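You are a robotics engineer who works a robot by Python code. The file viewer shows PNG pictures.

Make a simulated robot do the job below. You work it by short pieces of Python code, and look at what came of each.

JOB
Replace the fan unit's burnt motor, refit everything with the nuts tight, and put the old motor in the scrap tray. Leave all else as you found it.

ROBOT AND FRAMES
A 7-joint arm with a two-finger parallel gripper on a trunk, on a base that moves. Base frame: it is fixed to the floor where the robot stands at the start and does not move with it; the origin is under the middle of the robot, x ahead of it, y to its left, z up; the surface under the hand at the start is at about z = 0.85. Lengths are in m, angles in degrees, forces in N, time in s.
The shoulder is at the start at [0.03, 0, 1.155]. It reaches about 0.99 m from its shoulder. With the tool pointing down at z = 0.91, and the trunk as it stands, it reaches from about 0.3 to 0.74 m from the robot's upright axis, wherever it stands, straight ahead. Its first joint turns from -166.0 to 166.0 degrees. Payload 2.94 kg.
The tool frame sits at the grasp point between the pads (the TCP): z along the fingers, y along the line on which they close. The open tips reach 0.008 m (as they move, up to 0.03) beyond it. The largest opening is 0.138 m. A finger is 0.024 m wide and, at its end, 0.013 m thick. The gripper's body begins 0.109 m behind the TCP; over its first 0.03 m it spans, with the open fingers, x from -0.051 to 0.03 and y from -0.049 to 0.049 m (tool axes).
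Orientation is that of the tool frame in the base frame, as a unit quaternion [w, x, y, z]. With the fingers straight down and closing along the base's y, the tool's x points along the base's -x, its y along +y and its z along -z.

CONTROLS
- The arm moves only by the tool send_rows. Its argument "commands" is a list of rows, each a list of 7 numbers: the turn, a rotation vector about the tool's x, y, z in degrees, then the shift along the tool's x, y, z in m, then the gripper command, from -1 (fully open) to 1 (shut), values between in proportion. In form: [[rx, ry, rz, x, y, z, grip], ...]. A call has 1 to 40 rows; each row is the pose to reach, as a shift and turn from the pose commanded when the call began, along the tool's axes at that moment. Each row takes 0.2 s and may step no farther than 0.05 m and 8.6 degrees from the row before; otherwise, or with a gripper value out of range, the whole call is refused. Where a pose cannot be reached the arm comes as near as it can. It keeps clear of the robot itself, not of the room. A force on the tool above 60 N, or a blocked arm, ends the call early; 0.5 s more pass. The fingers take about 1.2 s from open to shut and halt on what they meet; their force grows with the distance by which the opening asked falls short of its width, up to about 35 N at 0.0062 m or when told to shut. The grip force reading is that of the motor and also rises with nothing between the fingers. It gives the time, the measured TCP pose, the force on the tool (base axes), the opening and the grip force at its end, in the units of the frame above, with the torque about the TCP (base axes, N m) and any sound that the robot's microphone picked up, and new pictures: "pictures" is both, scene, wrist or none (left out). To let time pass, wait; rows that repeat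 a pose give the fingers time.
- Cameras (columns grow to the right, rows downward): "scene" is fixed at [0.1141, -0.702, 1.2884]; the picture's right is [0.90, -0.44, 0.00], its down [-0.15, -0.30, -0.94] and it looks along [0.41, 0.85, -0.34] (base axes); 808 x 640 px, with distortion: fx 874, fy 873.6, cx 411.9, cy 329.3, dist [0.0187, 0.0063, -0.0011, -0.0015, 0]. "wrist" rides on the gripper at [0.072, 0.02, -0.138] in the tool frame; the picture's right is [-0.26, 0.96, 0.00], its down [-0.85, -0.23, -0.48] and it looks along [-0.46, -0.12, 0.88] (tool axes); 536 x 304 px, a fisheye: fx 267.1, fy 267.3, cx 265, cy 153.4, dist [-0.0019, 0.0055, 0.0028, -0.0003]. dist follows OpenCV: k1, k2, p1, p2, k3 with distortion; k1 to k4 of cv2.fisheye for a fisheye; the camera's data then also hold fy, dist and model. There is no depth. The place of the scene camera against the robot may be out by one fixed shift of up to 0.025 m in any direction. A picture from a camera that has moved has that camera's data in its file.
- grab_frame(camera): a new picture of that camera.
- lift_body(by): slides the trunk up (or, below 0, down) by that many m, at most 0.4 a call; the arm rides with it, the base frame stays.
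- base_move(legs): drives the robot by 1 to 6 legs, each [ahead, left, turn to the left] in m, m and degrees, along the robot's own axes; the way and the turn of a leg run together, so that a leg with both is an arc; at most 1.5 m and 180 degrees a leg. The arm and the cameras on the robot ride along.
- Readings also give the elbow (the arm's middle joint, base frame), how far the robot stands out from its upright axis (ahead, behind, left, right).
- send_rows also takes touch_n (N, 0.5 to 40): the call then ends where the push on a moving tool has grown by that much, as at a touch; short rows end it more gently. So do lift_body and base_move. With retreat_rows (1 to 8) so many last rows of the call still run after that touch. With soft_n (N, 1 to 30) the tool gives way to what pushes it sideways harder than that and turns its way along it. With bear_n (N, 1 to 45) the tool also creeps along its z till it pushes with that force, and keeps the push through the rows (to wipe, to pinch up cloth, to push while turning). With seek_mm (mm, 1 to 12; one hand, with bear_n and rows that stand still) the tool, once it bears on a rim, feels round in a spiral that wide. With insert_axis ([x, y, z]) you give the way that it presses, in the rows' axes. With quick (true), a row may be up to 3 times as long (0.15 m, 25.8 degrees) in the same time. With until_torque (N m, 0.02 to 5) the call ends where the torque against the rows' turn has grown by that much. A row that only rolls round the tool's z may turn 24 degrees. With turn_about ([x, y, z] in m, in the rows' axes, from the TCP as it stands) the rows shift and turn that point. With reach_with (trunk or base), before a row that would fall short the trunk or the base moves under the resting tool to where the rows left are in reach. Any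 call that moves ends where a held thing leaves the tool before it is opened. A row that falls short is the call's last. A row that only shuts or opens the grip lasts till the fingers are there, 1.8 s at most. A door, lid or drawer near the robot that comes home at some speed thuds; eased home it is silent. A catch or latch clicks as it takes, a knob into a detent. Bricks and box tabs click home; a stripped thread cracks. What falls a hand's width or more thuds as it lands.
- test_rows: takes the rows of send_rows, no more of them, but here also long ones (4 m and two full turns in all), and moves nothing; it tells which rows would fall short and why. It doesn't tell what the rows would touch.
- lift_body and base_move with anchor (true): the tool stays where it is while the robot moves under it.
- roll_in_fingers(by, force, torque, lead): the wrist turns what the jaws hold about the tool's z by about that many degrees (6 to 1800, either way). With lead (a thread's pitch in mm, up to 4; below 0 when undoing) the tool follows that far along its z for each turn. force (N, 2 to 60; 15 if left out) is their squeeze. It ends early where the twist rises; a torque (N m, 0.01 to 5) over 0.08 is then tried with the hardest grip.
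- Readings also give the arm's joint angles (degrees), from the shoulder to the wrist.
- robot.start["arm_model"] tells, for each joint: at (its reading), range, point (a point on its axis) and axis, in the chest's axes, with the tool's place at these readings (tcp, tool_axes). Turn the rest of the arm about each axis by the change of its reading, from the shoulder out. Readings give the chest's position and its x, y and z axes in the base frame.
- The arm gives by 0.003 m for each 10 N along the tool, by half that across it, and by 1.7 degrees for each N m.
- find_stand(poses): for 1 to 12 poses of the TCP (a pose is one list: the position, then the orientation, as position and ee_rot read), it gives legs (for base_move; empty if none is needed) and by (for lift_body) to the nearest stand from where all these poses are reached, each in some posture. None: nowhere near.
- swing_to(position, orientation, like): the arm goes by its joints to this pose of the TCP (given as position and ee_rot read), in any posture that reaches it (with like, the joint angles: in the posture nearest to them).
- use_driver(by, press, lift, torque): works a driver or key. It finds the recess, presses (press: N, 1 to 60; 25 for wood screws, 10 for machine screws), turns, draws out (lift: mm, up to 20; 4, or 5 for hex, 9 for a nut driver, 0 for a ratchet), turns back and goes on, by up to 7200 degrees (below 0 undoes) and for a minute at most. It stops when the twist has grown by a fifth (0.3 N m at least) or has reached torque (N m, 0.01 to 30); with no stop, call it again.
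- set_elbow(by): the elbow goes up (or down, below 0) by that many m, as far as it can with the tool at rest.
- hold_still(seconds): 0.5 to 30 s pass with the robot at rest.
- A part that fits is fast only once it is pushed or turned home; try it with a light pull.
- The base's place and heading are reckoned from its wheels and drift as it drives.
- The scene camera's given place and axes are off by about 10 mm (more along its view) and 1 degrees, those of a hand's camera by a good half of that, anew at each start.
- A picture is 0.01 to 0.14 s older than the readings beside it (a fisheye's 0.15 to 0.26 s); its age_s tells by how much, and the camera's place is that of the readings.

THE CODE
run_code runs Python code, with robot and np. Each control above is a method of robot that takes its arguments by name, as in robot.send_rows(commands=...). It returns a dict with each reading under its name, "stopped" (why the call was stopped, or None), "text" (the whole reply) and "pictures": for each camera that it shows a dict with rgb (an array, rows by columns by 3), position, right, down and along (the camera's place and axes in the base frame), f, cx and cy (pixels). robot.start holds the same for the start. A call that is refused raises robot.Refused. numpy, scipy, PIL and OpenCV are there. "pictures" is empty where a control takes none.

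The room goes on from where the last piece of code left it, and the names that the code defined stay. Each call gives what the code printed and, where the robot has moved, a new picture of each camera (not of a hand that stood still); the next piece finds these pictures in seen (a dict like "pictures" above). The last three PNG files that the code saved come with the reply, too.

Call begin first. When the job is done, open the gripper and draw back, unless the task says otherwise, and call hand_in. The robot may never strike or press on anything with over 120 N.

Request:
begin()

```text
The code runs in /workdir/runs/start0.
time_s: 0.0
position: [0.3297, -0.28, 1.1591]
ee_rot: [0.0, 0.001, 1.0, -0.001]
ft_force: [-0.3, 0.0, 0.2]
moment: [0.01, 0.02, 0.02]
gripper_width: 0.138
gripper_force: 0.1
joint angles: [68.9, 6.0, 27.9, 103.4, -3.0, 71.3, -40.2]
elbow: [0.0689, -0.0568, 1.5112]
trunk travel left (down, up): [-0.375, 0.079]
robot x, y, heading: [0.0012, -0.0005, 0.0]
stands out: [0.381, 0.283, 0.283, 0.373]
chest position: [0.0007, -0.0001, 1.154]
chest axes: [[1.0, 0.0, 0.0], [0.0, 1.0, 0.0], [0.0, 0.0, 1.0]]
at 0 s; pictures: scene, wrist
```

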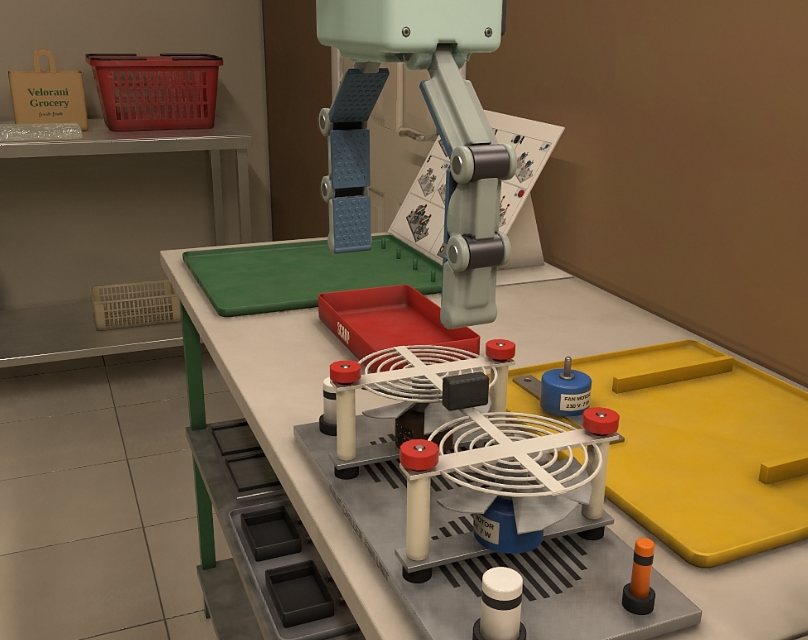

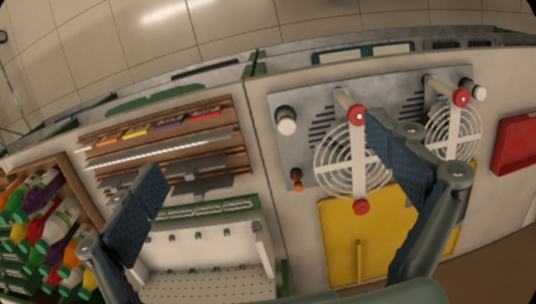

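```python
import os, json, time
from PIL import Image
print(os.getcwd(), os.listdir('.'))
for k,v in robot.start.items():
    if k!='pictures': print(k, v)
for k,v in robot.start['pictures'].items():
    print(k,{a:b for a,b in v.items() if a!='rgb'})
im=Image.fromarray(robot.start['pictures']['scene']['rgb'])
im.crop((280,300,720,640)).resize((1320,1020),Image.LANCZOS).save('a.png')
im.crop((360,90,600,290)).resize((1200,1000),Image.LANCZOS).save('b.png')
Image.fromarray(robot.start['pictures']['wrist']['rgb']).resize((1608,912),Image.LANCZOS).save('c.png')
```

```text
/workdir/runs/start0 ['now.json', '.link', '.new', '.mark', '.shown', 'printed.txt', 'pics']
stopped None
text time_s: 0.0
position: [0.3297, -0.28, 1.1591]
ee_rot: [0.0, 0.001, 1.0, -0.001]
ft_force: [-0.3, 0.0, 0.2]
moment: [0.01, 0.02, 0.02]
gripper_width: 0.138
gripper_force: 0.1
joint angles: [68.9, 6.0, 27.9, 103.4, -3.0, 71.3, -40.2]
elbow: [0.0689, -0.0568, 1.5112]
trunk travel left (down, up): [-0.375, 0.079]
robot x, y, heading: [0.0012, -0.0005, 0.0]
stands out: [0.381, 0.283, 0.283, 0.373]
chest position: [0.0007, -0.0001, 1.154]
chest axes: [[1.0, 0.0, 0.0], [0.0, 1.0, 0.0], [0.0, 0.0, 1.0]]
time_s 0.0
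position [0.3297, -0.28, 1.1591]
ee_rot [0.0, 0.001, 1.0, -0.001]
ft_force [-0.3, 0.0, 0.2]
moment [0.01, 0.02, 0.02]
gripper_width 0.138
gripper_force 0.1
joint angles [68.9, 6.0, 27.9, 103.4, -3.0, 71.3, -40.2]
elbow [0.0689, -0.0568, 1.5112]
trunk travel left (down, up) [-0.375, 0.079]
robot x, y, heading [0.0012, -0.0005, 0.0]
stands out [0.381, 0.283, 0.283, 0.373]
chest position [0.0007, -0.0001, 1.154]
chest axes [[1.0, 0.0, 0.0], [0.0, 1.0, 0.0], [0.0, 0.0, 1.0]]
arm_model {'at': [68.89, 5.99, 27.89, 103.43, -2.96, 71.3, -40.16], 'range': [[-164.0, 164.0], [-84.0, 118.0], [-147.0, 147.0], [2.0, 147.0], [-164.0, 164.0], [-115.0, 115.0], [-172.0, 172.0]], 'point': [[0.03, 0.0, -0.14], [0.03, 0.0, 0.0], [0.0341, -0.0105, 0.1074], [0.0693, -0.0573, 0.3549], [0.1576, -0.1342, 0.3513], [0.3298, -0.2796, 0.275], [0.3298, -0.2796, 0.205]], 'axis': [[0.0, 0.0, -1.0], [0.9329, 0.3602, 0.0], [0.0376, -0.0973, 0.9945], [0.6569, 0.7524, 0.0488], [0.7238, -0.6111, -0.3206], [0.6451, 0.7641, -0.0001], [0.0, -0.0002, -1.0]], 'slides': [False, False, False, False, False, False, False], 'tcp': [0.3298, -0.2796, 0.003], 'tool_axes': [[-1.0, 0.0001, 0.0], [0.0001, 1.0, -0.0002], [0.0, -0.0002, -1.0]]}
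scene {'position': array([ 0.1141, -0.702 ,  1.2884]), 'right': array([ 0.8982, -0.4396,  0.    ]), 'down': array([-0.1475, -0.3013, -0.942 ]), 'along': array([ 0.4141,  0.8461, -0.3355]), 'f': 874.0, 'cx': 411.9, 'cy': 329.3, 'fy': 873.6, 'dist': array([ 0.0187,  0.0063, -0.0011, -0.0015,  0.    ]), 'model': 'radial', 'age_s': 0.035}
wrist {'position': array([ 0.2566, -0.2584,  1.2943]), 'right': array([ 0.2616,  0.9651, -0.001 ]), 'down': array([ 0.8495, -0.2298,  0.4747]), 'along': array([ 0.458 , -0.125 , -0.8801]), 'f': 267.1, 'cx': 265.0, 'cy': 153.4, 'fy': 267.3, 'dist': array([-0.0019,  0.0055,  0.0028, -0.0003]), 'model': 'fisheye', 'age_s': 0.178}
at 0 s; pictures: a.png, b.png, c.png
```

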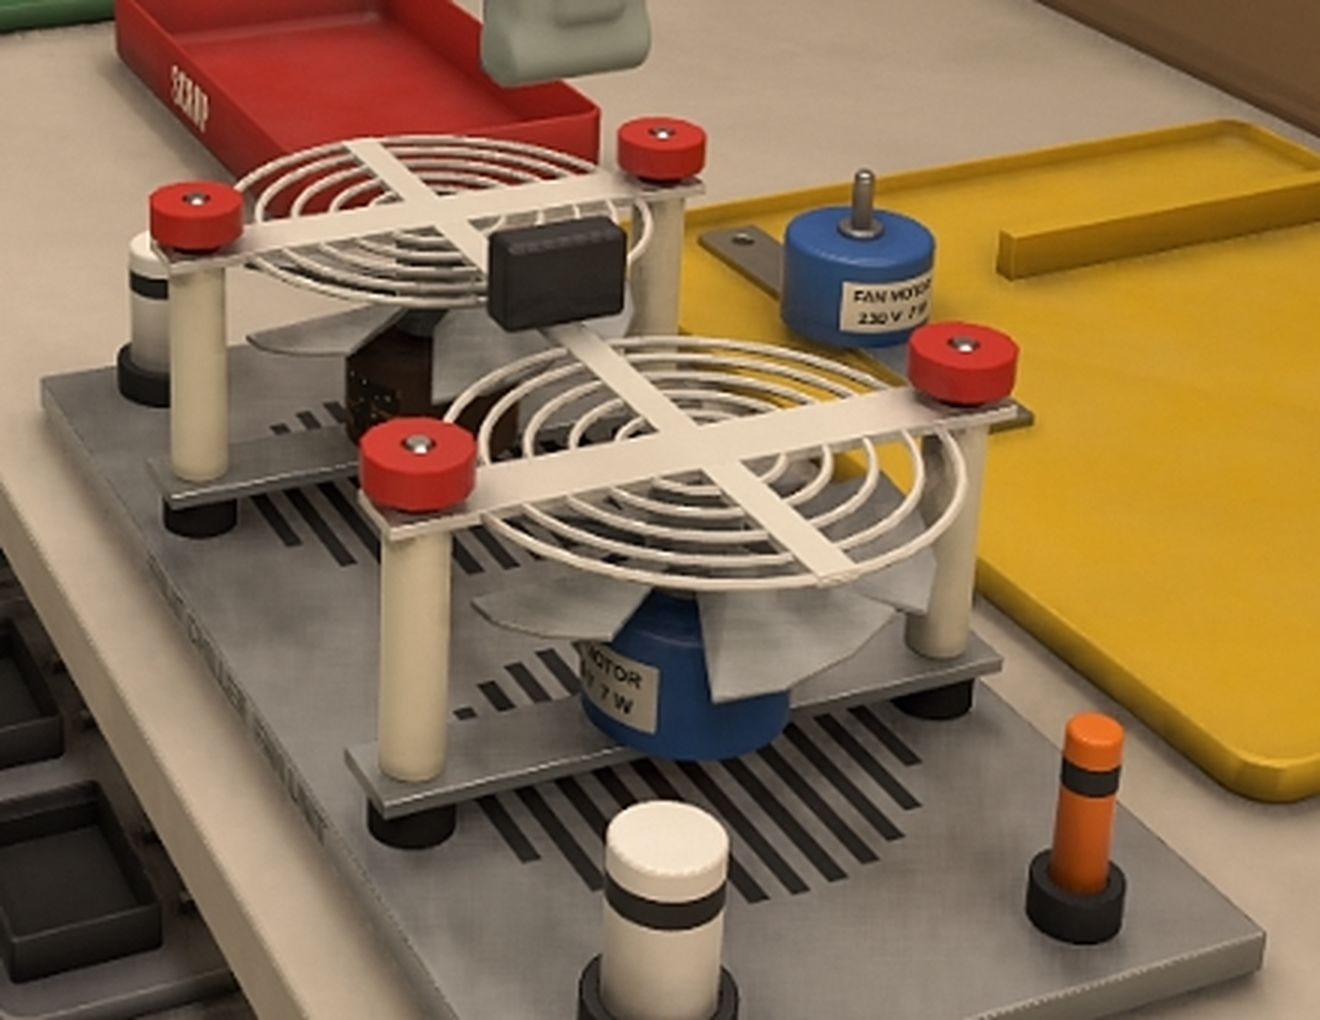

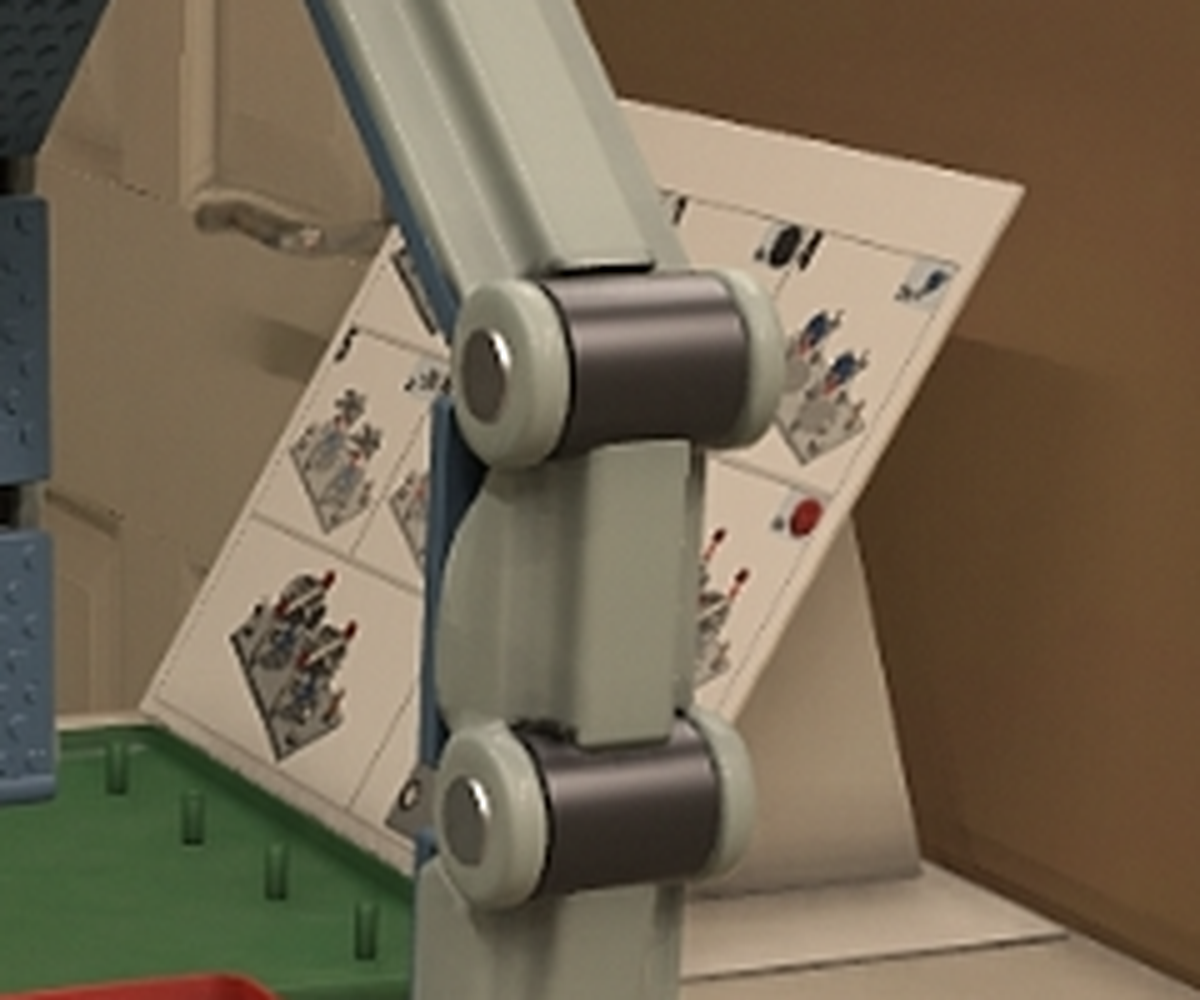

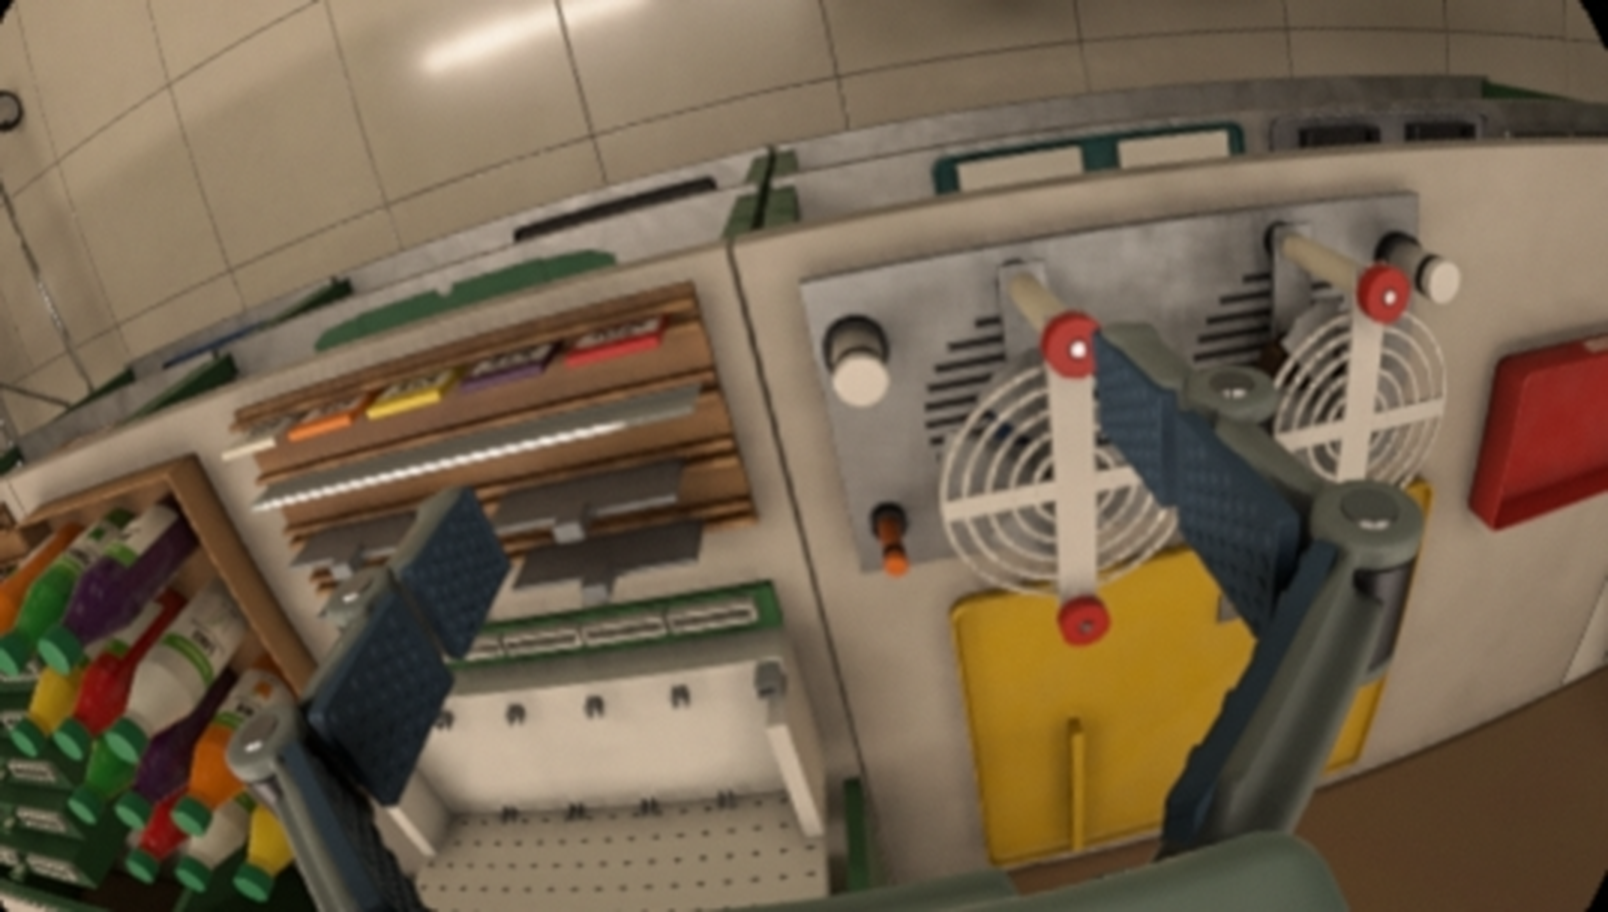

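```python
lib = r'''
import numpy as np, cv2, os, pickle
from PIL import Image, ImageDraw
from scipy.spatial.transform import Rotation as Rot
from scipy.optimize import least_squares
np.set_printoptions(precision=4, suppress=True, linewidth=160)
S={'last':None,'grip':-1.0}
PICS={}
def q2R(q): return Rot.from_quat([q[1],q[2],q[3],q[0]]).as_matrix()
def R2q(R):
    q=Rot.from_matrix(R).as_quat(); return [float(q[3]),float(q[0]),float(q[1]),float(q[2])]
RD=np.array([[-1,0,0],[0,1,0],[0,0,-1.]])
def Rz(a): return Rot.from_euler('z',a,degrees=True).as_matrix()
def Ry(a): return Rot.from_euler('y',a,degrees=True).as_matrix()
def Rx(a): return Rot.from_euler('x',a,degrees=True).as_matrix()
def down(yaw=0): return Rz(yaw)@RD
def camR(c): 
    M=np.array([c['right'],c['down'],c['along']]).T
    u,s,vt=np.linalg.svd(M); return u@vt
def Kmat(c): return np.array([[c['f'],0,c['cx']],[0,c['fy'],c['cy']],[0,0,1.]])
def proj(c,P):
    P=np.atleast_2d(np.array(P,float)); X=(P-c['position'])@camR(c)
    if c['model']=='fisheye':
        r=np.hypot(X[:,0],X[:,1]); th=np.arctan2(r,X[:,2]); k=c['dist']
        td=th*(1+k[0]*th**2+k[1]*th**4+k[2]*th**6+k[3]*th**8)
        s=td/np.maximum(r,1e-12)
        return np.c_[c['f']*X[:,0]*s+c['cx'],c['fy']*X[:,1]*s+c['cy']]
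    uv,_=cv2.projectPoints(X.reshape(-1,1,3),np.zeros(3),np.zeros(3),Kmat(c),np.array(c['dist'],float))
    return uv.reshape(-1,2)
def ray(c,uv):
    u,v=uv
    if c['model']=='fisheye':
        x=(u-c['cx'])/c['f']; y=(v-c['cy'])/c['fy']; td=np.hypot(x,y); th=td; k=c['dist']
        for i in range(20): th=td/(1+k[0]*th**2+k[1]*th**4+k[2]*th**6+k[3]*th**8)
        d=np.array([x/max(td,1e-12)*np.sin(th),y/max(td,1e-12)*np.sin(th),np.cos(th)])
    else:
        p=cv2.undistortPoints(np.array([[[u,v]]],float),Kmat(c),np.array(c['dist'],float)).ravel()
        d=np.array([p[0],p[1],1.]); d/=np.linalg.norm(d)
    return camR(c)@d
def onz(c,uv,z):
    d=ray(c,uv); return c['position']+d*(z-c['position'][2])/d[2]
def tri(obs):
    A=np.zeros((3,3)); b=np.zeros(3)
    for c,uv in obs:
        d=ray(c,uv); M=np.eye(3)-np.outer(d,d); A+=M; b+=M@c['position']
    P=np.linalg.solve(A,b)
    return P,[np.round(proj(c,P)[0]-np.array(uv),1) for c,uv in obs]
def crop(c,box,scale,name,grid=0,pts=None):
    rgb=c['rgb'] if isinstance(c,dict) else c
    im=Image.fromarray(rgb).crop(box); im=im.resize((int(im.width*scale),int(im.height*scale)),Image.BICUBIC)
    d=ImageDraw.Draw(im)
    if grid:
        for x in range((box[0]//grid+1)*grid,box[2],grid):
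            X=(x-box[0]+.5)*scale; d.line([(X,0),(X,8)],fill=(0,255,255)); d.text((X+2,8),str(x),fill=(0,255,255))
            for y in range((box[1]//grid+1)*grid,box[3],grid):
                Y=(y-box[1]+.5)*scale; d.ellipse([X-1,Y-1,X+1,Y+1],fill=(0,255,255))
        for y in range((box[1]//grid+1)*grid,box[3],grid):
            Y=(y-box[1]+.5)*scale; d.line([(0,Y),(8,Y)],fill=(0,255,255)); d.text((10,Y-4),str(y),fill=(0,255,255))
    if pts is not None:
        for u,v in pts:
            X=(u-box[0]+.5)*scale; Y=(v-box[1]+.5)*scale
            d.ellipse([X-1.5,Y-1.5,X+1.5,Y+1.5],fill=(0,255,0))
    if name: im.save(name)
    return im
def note(r,show=True):
    S['last']=r
    if show:
        R=q2R(r['ee_rot']); e=Rot.from_matrix(R@RD.T).as_euler('xyz',degrees=True)
        extra=[l for l in r['text'].split('\n') if l.split(':')[0] not in ('time_s','position','ee_rot','ft_force','moment','gripper_width','gripper_force','joint angles','elbow','trunk travel left (down, up)','robot x, y, heading','stands out','chest position','chest axes')]
        print('t',r['time_s'],'p',r['position'],'rpy',np.round(e,1),'F',r['ft_force'],'M',r['moment'],'w',r['gripper_width'],'gf',r['gripper_force'],'| stop',r['stopped'],extra)
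    return r
def pose():
    r=S['last']; return np.array(r['position']),q2R(r['ee_rot'])
def g_of(w): return float(np.clip(1-2*w/0.138,-1,1))
def mkrows(p0,R0,p1,R1,grip,step=0.03,astep=7.0,n=None):
    dp=R0.T@(np.array(p1)-p0); rv=Rot.from_matrix(R0.T@R1).as_rotvec(degrees=True)
    if n is None: n=max(1,int(np.ceil(np.linalg.norm(dp)/step)),int(np.ceil(np.linalg.norm(rv)/astep)))
    return [[*map(float,rv*i/n),*map(float,dp*i/n),float(grip)] for i in range(1,n+1)]
def goto(p=None,R=None,grip=None,step=0.03,astep=7.0,hold=1,show=True,**kw):
    p0,R0=pose()
    if p is None: p=p0
    if R is None: R=R0
    if grip is None: grip=S['grip']
    S['grip']=grip
    rows=mkrows(p0,R0,p,R,grip,step,astep)
    if len(rows)+hold>40:
        f=38/len(rows); pm=p0+(np.array(p)-p0)*f; Rm=R0@Rot.from_rotvec(Rot.from_matrix(R0.T@R).as_rotvec()*f).as_matrix()
        r=note(robot.send_rows(commands=mkrows(p0,R0,pm,Rm,grip,n=38),**kw),False)
        if r['stopped']: return note(r)
        return goto(p,R,grip,step,astep,hold,show,**kw)
    rows+= [rows[-1]]*hold
    r=robot.send_rows(commands=rows,**kw)
    return note(r,show or bool(r['stopped']))
def setgrip(g=None,w=None,n=2,show=True):
    if g is None: g=g_of(w)
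    S['grip']=g
    return note(robot.send_rows(commands=[[0,0,0,0,0,0,g]]*n),show)
def still(t=0.6,show=True): return note(robot.hold_still(seconds=t),show)
def snap(name,cam='wrist'):
    r=robot.grab_frame(camera=cam); c=dict(r['pictures'][cam]); 
    p,R=pose(); c['tp']=p; c['tR']=R; c['w']=S['last']['gripper_width']
    PICS[name]=c; return c
'''
open('lib.py','w').write(lib); exec(lib)
S['last']=robot.start
s0=robot.start['pictures']['scene']; w0=robot.start['pictures']['wrist']
PICS['s0']=s0; PICS['w0']=w0
def a2s(x,y): return ((x+.5)/3-.5+280,(y+.5)/3-.5+300)
def c2w(x,y): return ((x+.5)/3-.5,(y+.5)/3-.5)
for n,a,c in [('near-front nut',(420,443),(1077,348)),('near-back nut',(963,343),(1086,626)),('far-front nut',(196,199),(1389,296)),('orange',(1093,725),(897,566)),('white',(668,832),(860,380)),('plate corner',(1265,935),(862,572)),('plate corner2',(42,380),(1417,193))]:
    print(n,tri([(s0,a2s(*a)),(w0,c2w(*c))]))
for n,uv in [('card BL',(388,232)),('card stand',(543,265)),('table corner',(161,252)),('scrap',(322,322)),('green',(222,316)),('yellow',(703,567)),('yellow2',(690,345)),('motor',(566,415))]:
    print(n,onz(s0,uv,0.85))
```

```text
near-front nut (array([ 0.3888, -0.1704,  0.9829]), [array([ 9.3, -3.8]), array([ 0.2, -6. ])])
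near-back nut (array([ 0.5487, -0.1794,  0.982 ]), [array([ 4.8, -4. ]), array([-0. , -3.2])])
far-front nut (array([ 0.3956, -0.0035,  0.9871]), [array([ 8.3, -2.4]), array([ 0.4, -5.5])])
orange (array([ 0.5247, -0.2716,  0.921 ]), [array([ 6.8, -4.8]), array([ 0. , -3.6])])
white (array([ 0.4058, -0.266 ,  0.9224]), [array([ 9.9, -4.6]), array([ 0.1, -5.1])])
plate corner (array([ 0.5659, -0.2973,  0.8623]), [array([ 7.2, -5.1]), array([ 0. , -3.4])])
plate corner2 (array([0.3824, 0.1157, 0.8751]), [array([ 8.1, -1.1]), array([ 0.6, -4.4])])
card BL [0.8858 0.9928 0.85  ]
card stand [1.0358 0.6193 0.85  ]
table corner [0.4095 1.0319 0.85  ]
scrap [0.5463 0.494  0.85  ]
green [0.4165 0.5891 0.85  ]
yellow [ 0.6128 -0.2439  0.85  ]
yellow2 [0.981  0.1696 0.85  ]
motor [0.6858 0.0551 0.85  ]
at 0 s; pictures: none, as the robot has not moved
```

```python
goto([0.47,-0.10,1.13],down(0)); snap('v1'); snap('s1','scene')
goto([0.47,0.02,1.10],down(0)); snap('v2')
goto([0.47,0.25,1.12],down(0)); snap('v3')
for n in ['v1','v2','v3']: crop(PICS[n],(0,0,536,304),3,n+'.png')
```

```text
t 2.2 p [0.4689, -0.0983, 1.1301] rpy [-0.1  0.1 -0.1] F [0.4, 0.0, 0.5] M [0.01, -0.02, 0.01] w 0.138 gf 0.1 | stop None ["joints allow a turn about the tool's z of: [180.0, -210.0]"]
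t 3.8 p [0.4714, 0.0191, 1.098] rpy [-0.1 -0.  -0.1] F [0.1, -0.2, -0.2] M [-0.01, -0.02, 0.02] w 0.138 gf 0.1 | stop None ["joints allow a turn about the tool's z of: [170.0, -230.0]"]
t 6.0 p [0.4654, 0.2497, 1.1234] rpy [ 0.3 -0.2  0.3] F [-0.5, -0.1, -0.4] M [-0.01, 0.03, 0.01] w 0.138 gf 0.0 | stop None ["joints allow a turn about the tool's z of: [140.0, -250.0]"]
at 6 s; pictures: scene, wrist, v1.png, v2.png, v3.png
```

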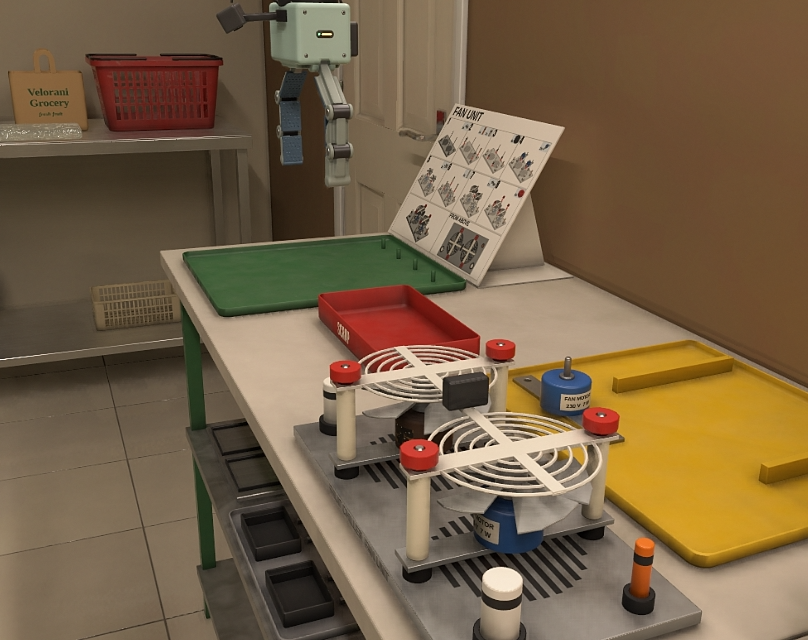

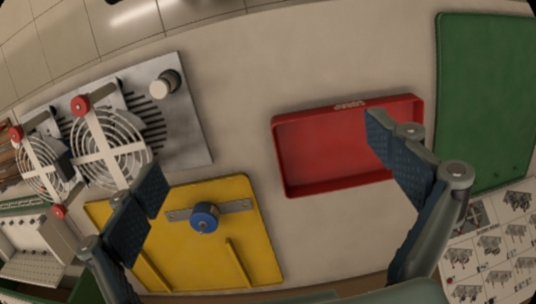

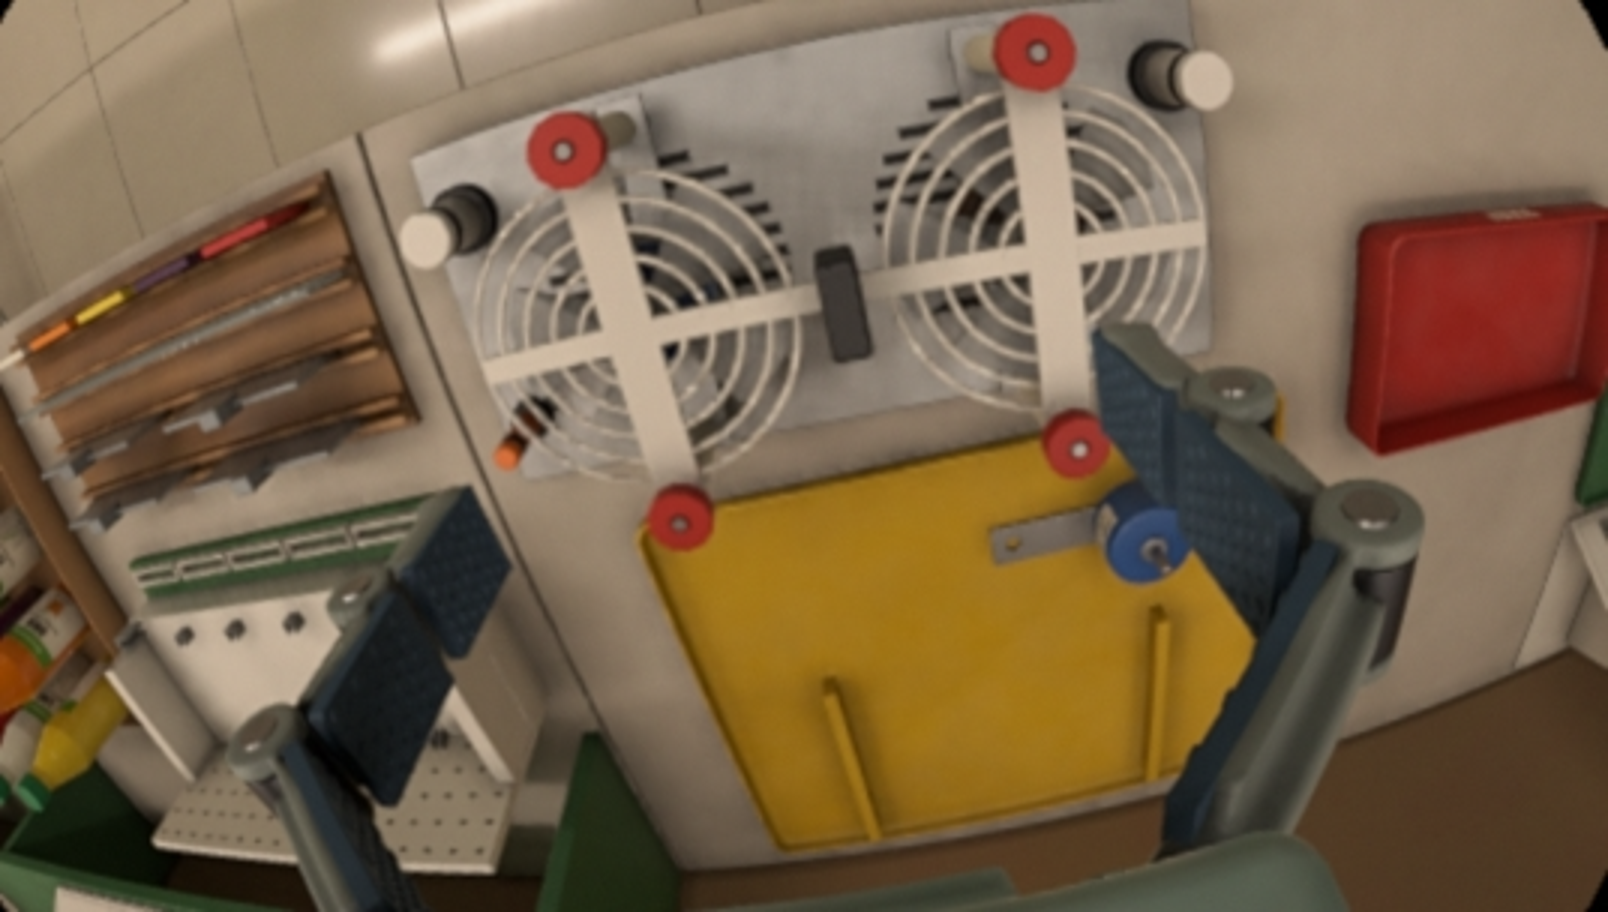

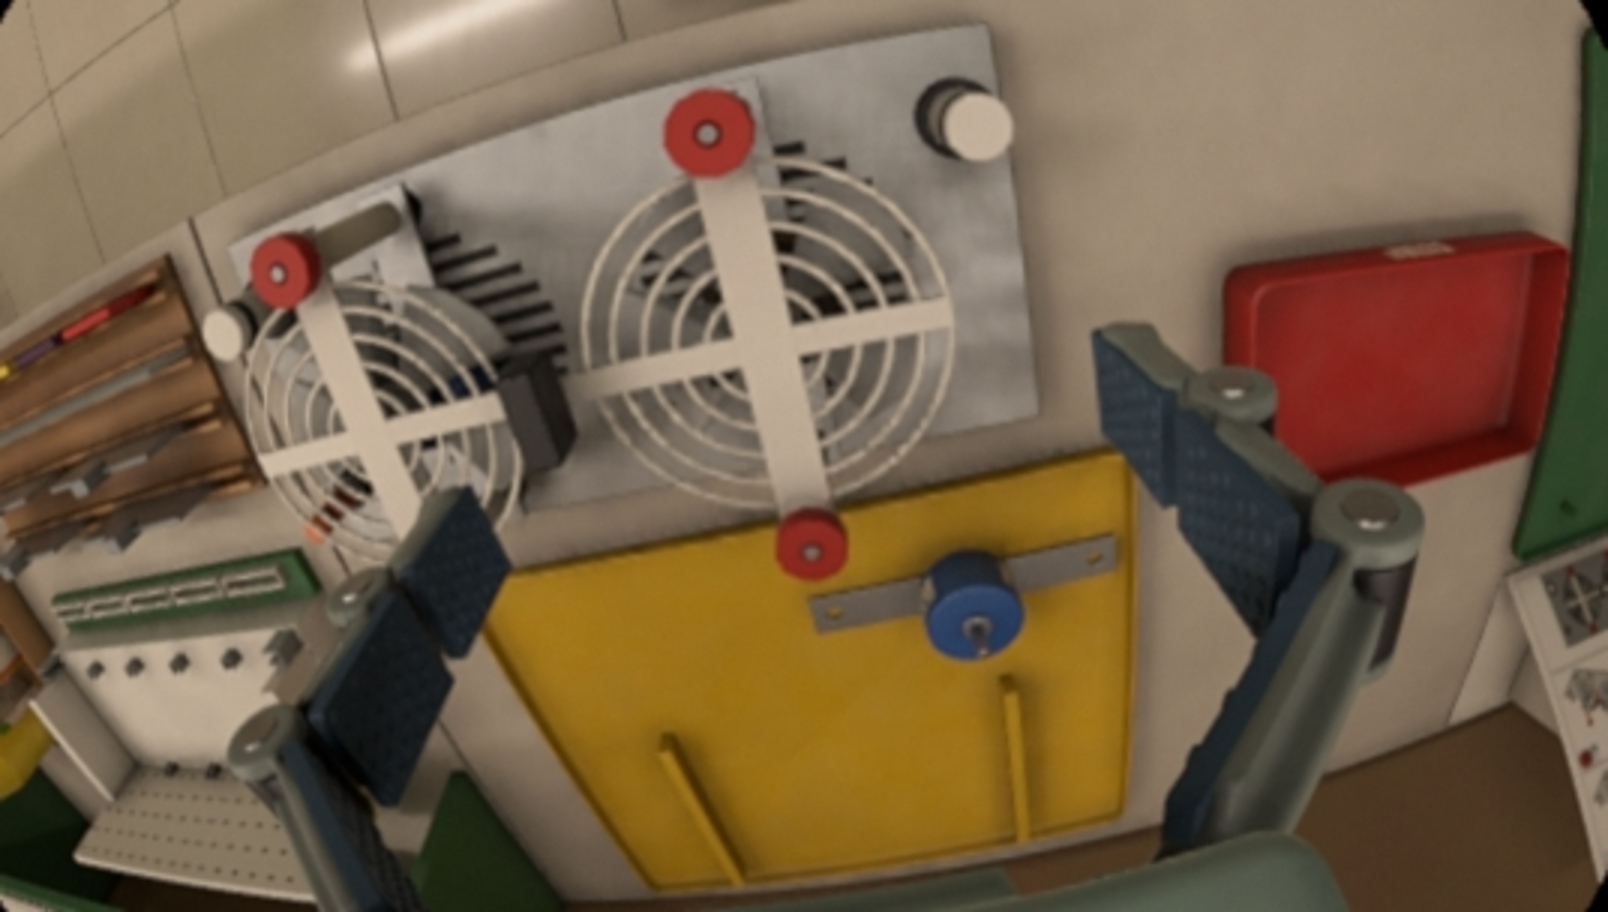

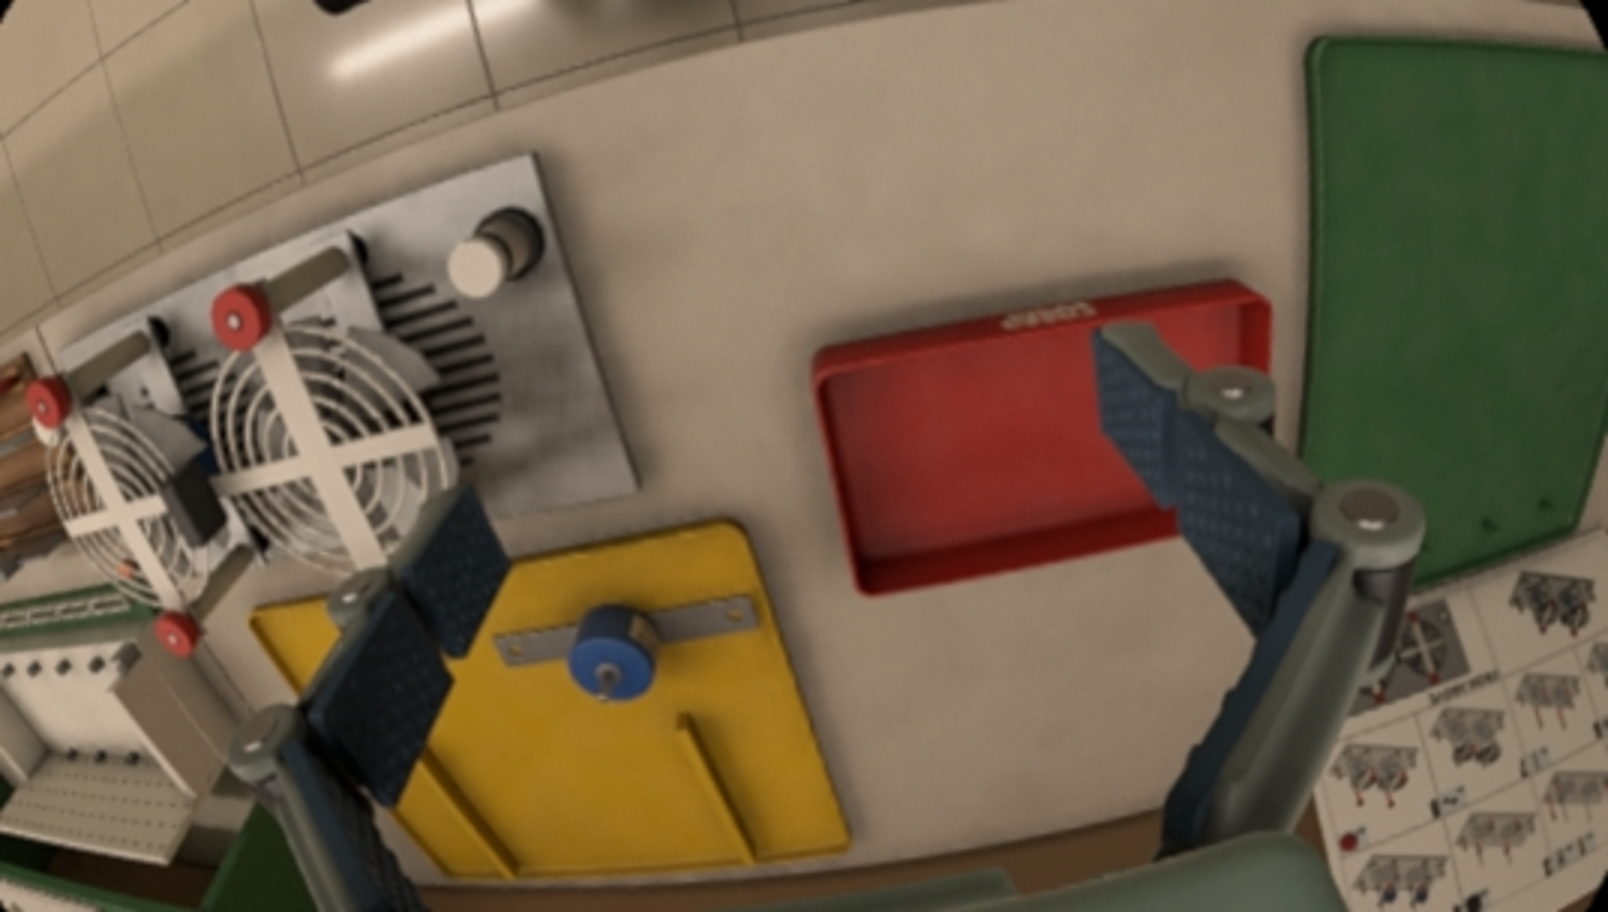

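```python
c=snap('s2','scene')
crop(c,(380,95,580,295),6,'a.png',grid=20)
print(tri([(c,(478,287)),(PICS['v2'],c2w(1508,575))]))
print(tri([(c,(388,232)),(PICS['v3'],c2w(1604,530))]))
for uv in [(454,104),(565,126)]: print(ray(c,uv))
print(S['last']['text'])
```

```text
(array([0.8439, 0.5245, 0.8615]), [array([ 2.4, -1.9]), array([-0.1, -2.1])])
(array([0.8605, 0.9255, 0.8709]), [array([ 2.3, -1.9]), array([-0.2, -2.2])])
[ 0.4792  0.8731 -0.09  ]
[ 0.5815  0.8058 -0.1121]
time_s: 6.0
position: [0.4654, 0.2497, 1.1234]
ee_rot: [0.002, -0.003, 1.0, 0.003]
ft_force: [-0.5, -0.1, -0.4]
moment: [-0.01, 0.03, 0.01]
gripper_width: 0.138
gripper_force: 0.0
joint angles: [3.2, 26.5, 45.3, 88.5, -19.4, 72.8, 44.4]
elbow: [0.2125, 0.0126, 1.4663]
joints allow a turn about the tool's z of: [140.0, -250.0]
trunk travel left (down, up): [-0.375, 0.079]
robot x, y, heading: [0.0012, -0.0005, 0.0]
stands out: [0.517, 0.283, 0.342, 0.283]
chest position: [-0.0004, -0.0005, 1.1552]
chest axes: [[1.0, 0.0, 0.0], [0.0, 1.0, -0.0002], [0.0, 0.0002, 1.0]]
at 6 s; pictures: a.png
```

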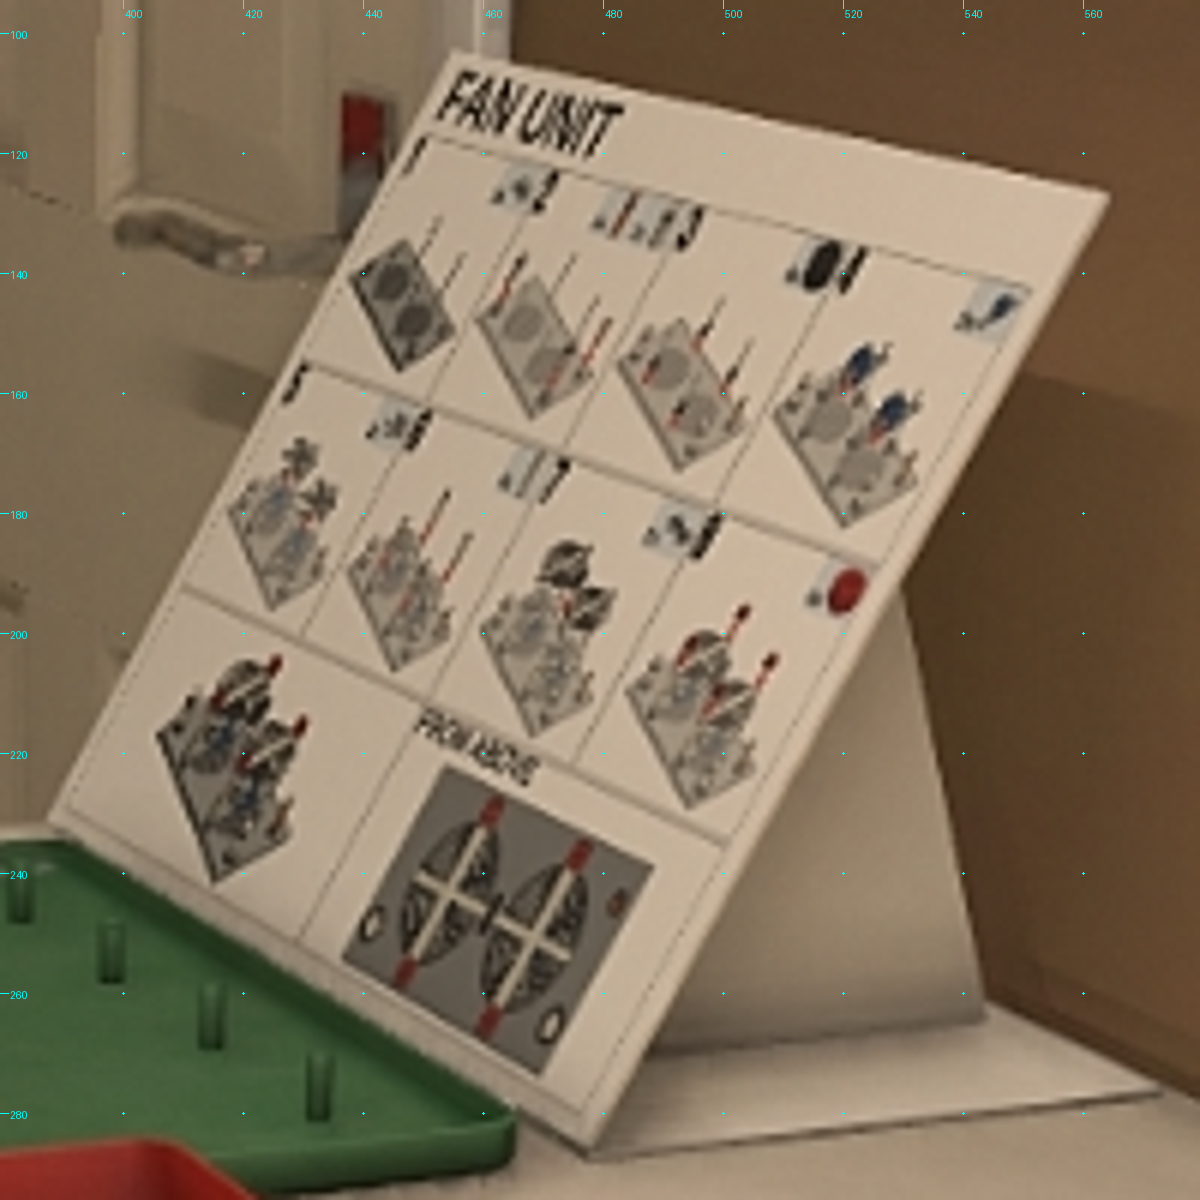

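```python
CAMP=np.array([0.072,0.02,-0.138])
w=PICS['v1']; CAMR=w['tR'].T@camR(w); print(CAMR, w['tR'].T@(w['position']-w['tp']))
def lookpose(cam,target,roll=0,up=np.array([0,0,1.])):
    a=np.array(target,float)-cam; a/=np.linalg.norm(a)
    r=np.cross(a,up); r/=np.linalg.norm(r); d=np.cross(a,r)
    Rc=np.array([r,d,a]).T@Rz(roll)
    R=Rc@CAMR.T
    return np.array(cam)-R@CAMP,R
for cam in [(0.62,0.55,1.17),(0.6,0.5,1.15),(0.55,0.5,1.15)]:
  for roll in [0,180]:
    p,R=lookpose(np.array(cam),(0.925,0.72,0.99),roll)
    print(cam,roll,p,R[:,2], robot.find_stand(poses=[[*map(float,p),*R2q(R)]])['text'])
```

```text
[[-0.2611 -0.8476 -0.462 ]
 [ 0.9653 -0.23   -0.1235]
 [-0.0015 -0.4782  0.8783]] [ 0.0722  0.019  -0.1367]
(0.62, 0.55, 1.17) 0 [0.7416 0.6186 1.0984] [0.8725 0.4881 0.0226] legs: [[0.075, 0.075, 0.0]]
by: 0.0
(0.62, 0.55, 1.17) 180 [0.742  0.6172 1.0978] [ 0.4912  0.272  -0.8275] legs: [[0.075, 0.375, 0.0]]
by: 0.0
(0.6, 0.5, 1.15) 0 [0.72   0.5821 1.0911] [0.8221 0.5584 0.1113] legs: [[0.075, 0.075, 0.0]]
by: 0.0
(0.6, 0.5, 1.15) 180 [0.7206 0.5808 1.0904] [ 0.5248  0.3534 -0.7744] legs: [[0.075, 0.225, 0.0]]
by: 0.0
(0.55, 0.5, 1.15) 0 [0.6768 0.5752 1.0961] [0.8526 0.502  0.1455] legs: [[0.075, 0.0, 0.0]]
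by: 0.0
(0.55, 0.5, 1.15) 180 [0.6773 0.5738 1.0955] [ 0.5692  0.3322 -0.7521] legs: [[0.075, 0.15, 0.0]]
by: 0.0
at 6 s; pictures: scene, wrist
```

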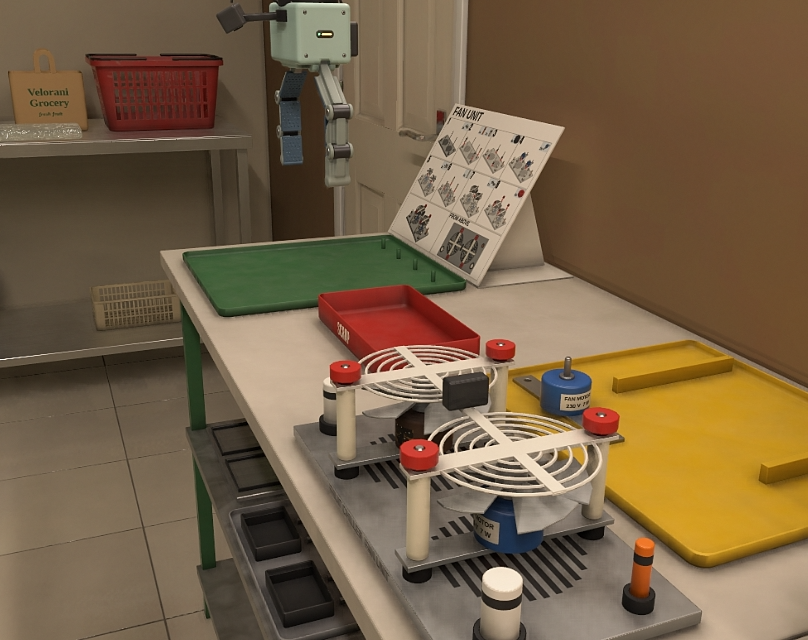

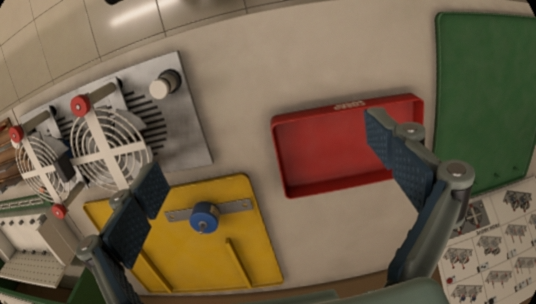

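```python
r=robot.grab_frame(camera='wrist'); print(r.keys(), r['text'])
def test(p,R,grip=None):
    p0,R0=pose(); rows=mkrows(p0,R0,p,R,S['grip'],0.1,15)
    return robot.test_rows(commands=rows)['text']
for pitch in [-45,-60,-75]:
  for p in [(0.66,0.52,1.10),(0.7,0.55,1.1),(0.72,0.58,1.12)]:
    R=Rz(35)@Ry(pitch)@RD
    print(pitch,p,np.array(p)+R@CAMP,test(p,R)[:200])
```

```text
dict_keys(['stopped', 'text', 'taken', 'pictures']) taken
-45 (0.66, 0.52, 1.1) [0.5269 0.4512 1.1467] every row is in reach
-45 (0.7, 0.55, 1.1) [0.5669 0.4812 1.1467] every row is in reach
-45 (0.72, 0.58, 1.12) [0.5869 0.5112 1.1667] would fall short: row 5 (row 5: the arm is stretched; short by 0.031 m and 4.0 degrees; no clear posture reaches the last pose from here; it does with the base 0.1 m ahead and 0.0 to the left; it does
-60 (0.66, 0.52, 1.1) [0.5211 0.4472 1.1066] every row is in reach
-60 (0.7, 0.55, 1.1) [0.5611 0.4772 1.1066] every row is in reach
-60 (0.72, 0.58, 1.12) [0.5811 0.5072 1.1266] every row is in reach
-75 (0.66, 0.52, 1.1) [0.5241 0.4492 1.0662] every row is in reach
-75 (0.7, 0.55, 1.1) [0.5641 0.4792 1.0662] every row is in reach
-75 (0.72, 0.58, 1.12) [0.5841 0.5092 1.0862] every row is in reach
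at 6 s; pictures: scene, wrist
```

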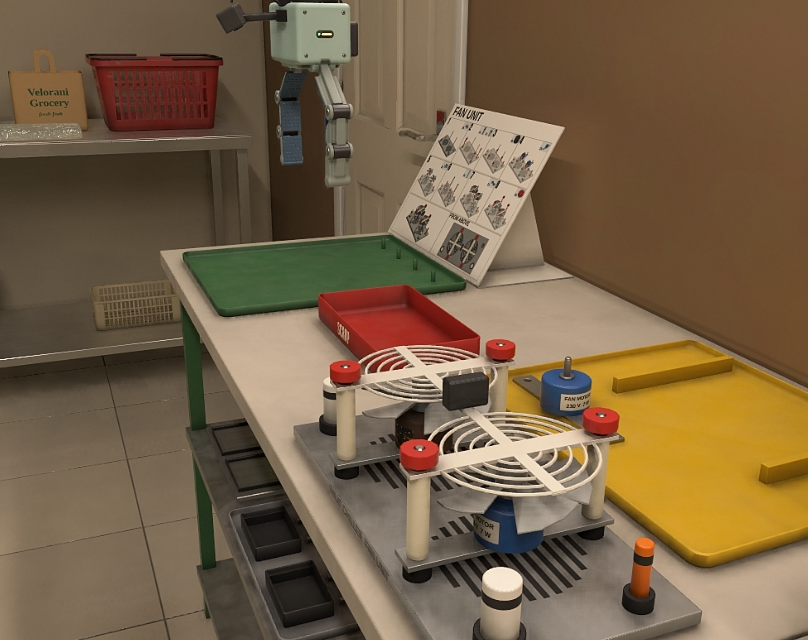

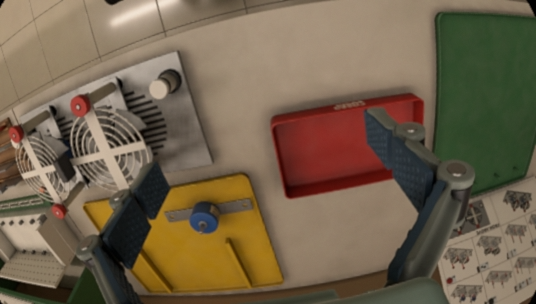

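```python
goto([0.71,0.58,1.12],Rz(35)@Ry(-58)@RD,hold=3)
cs=[snap('card%d'%i) for i in range(6)]
avg=np.mean([c['rgb'].astype(float) for c in cs],0).astype(np.uint8)
crop(avg[::-1,::-1].copy(),(100,0,436,304),4,'a.png')
```

```text
t 9.4 p [0.7119, 0.5797, 1.1166] rpy [ -0.1 -57.7  34.8] F [0.1, -0.2, 0.4] M [-0.02, -0.02, -0.01] w 0.138 gf 0.1 | stop None ['mean force: [0.49, 0.4, -0.2]', "joints allow a turn about the tool's z of: [190.0, -220.0]"]
at 9 s; pictures: scene, wrist, a.png
```

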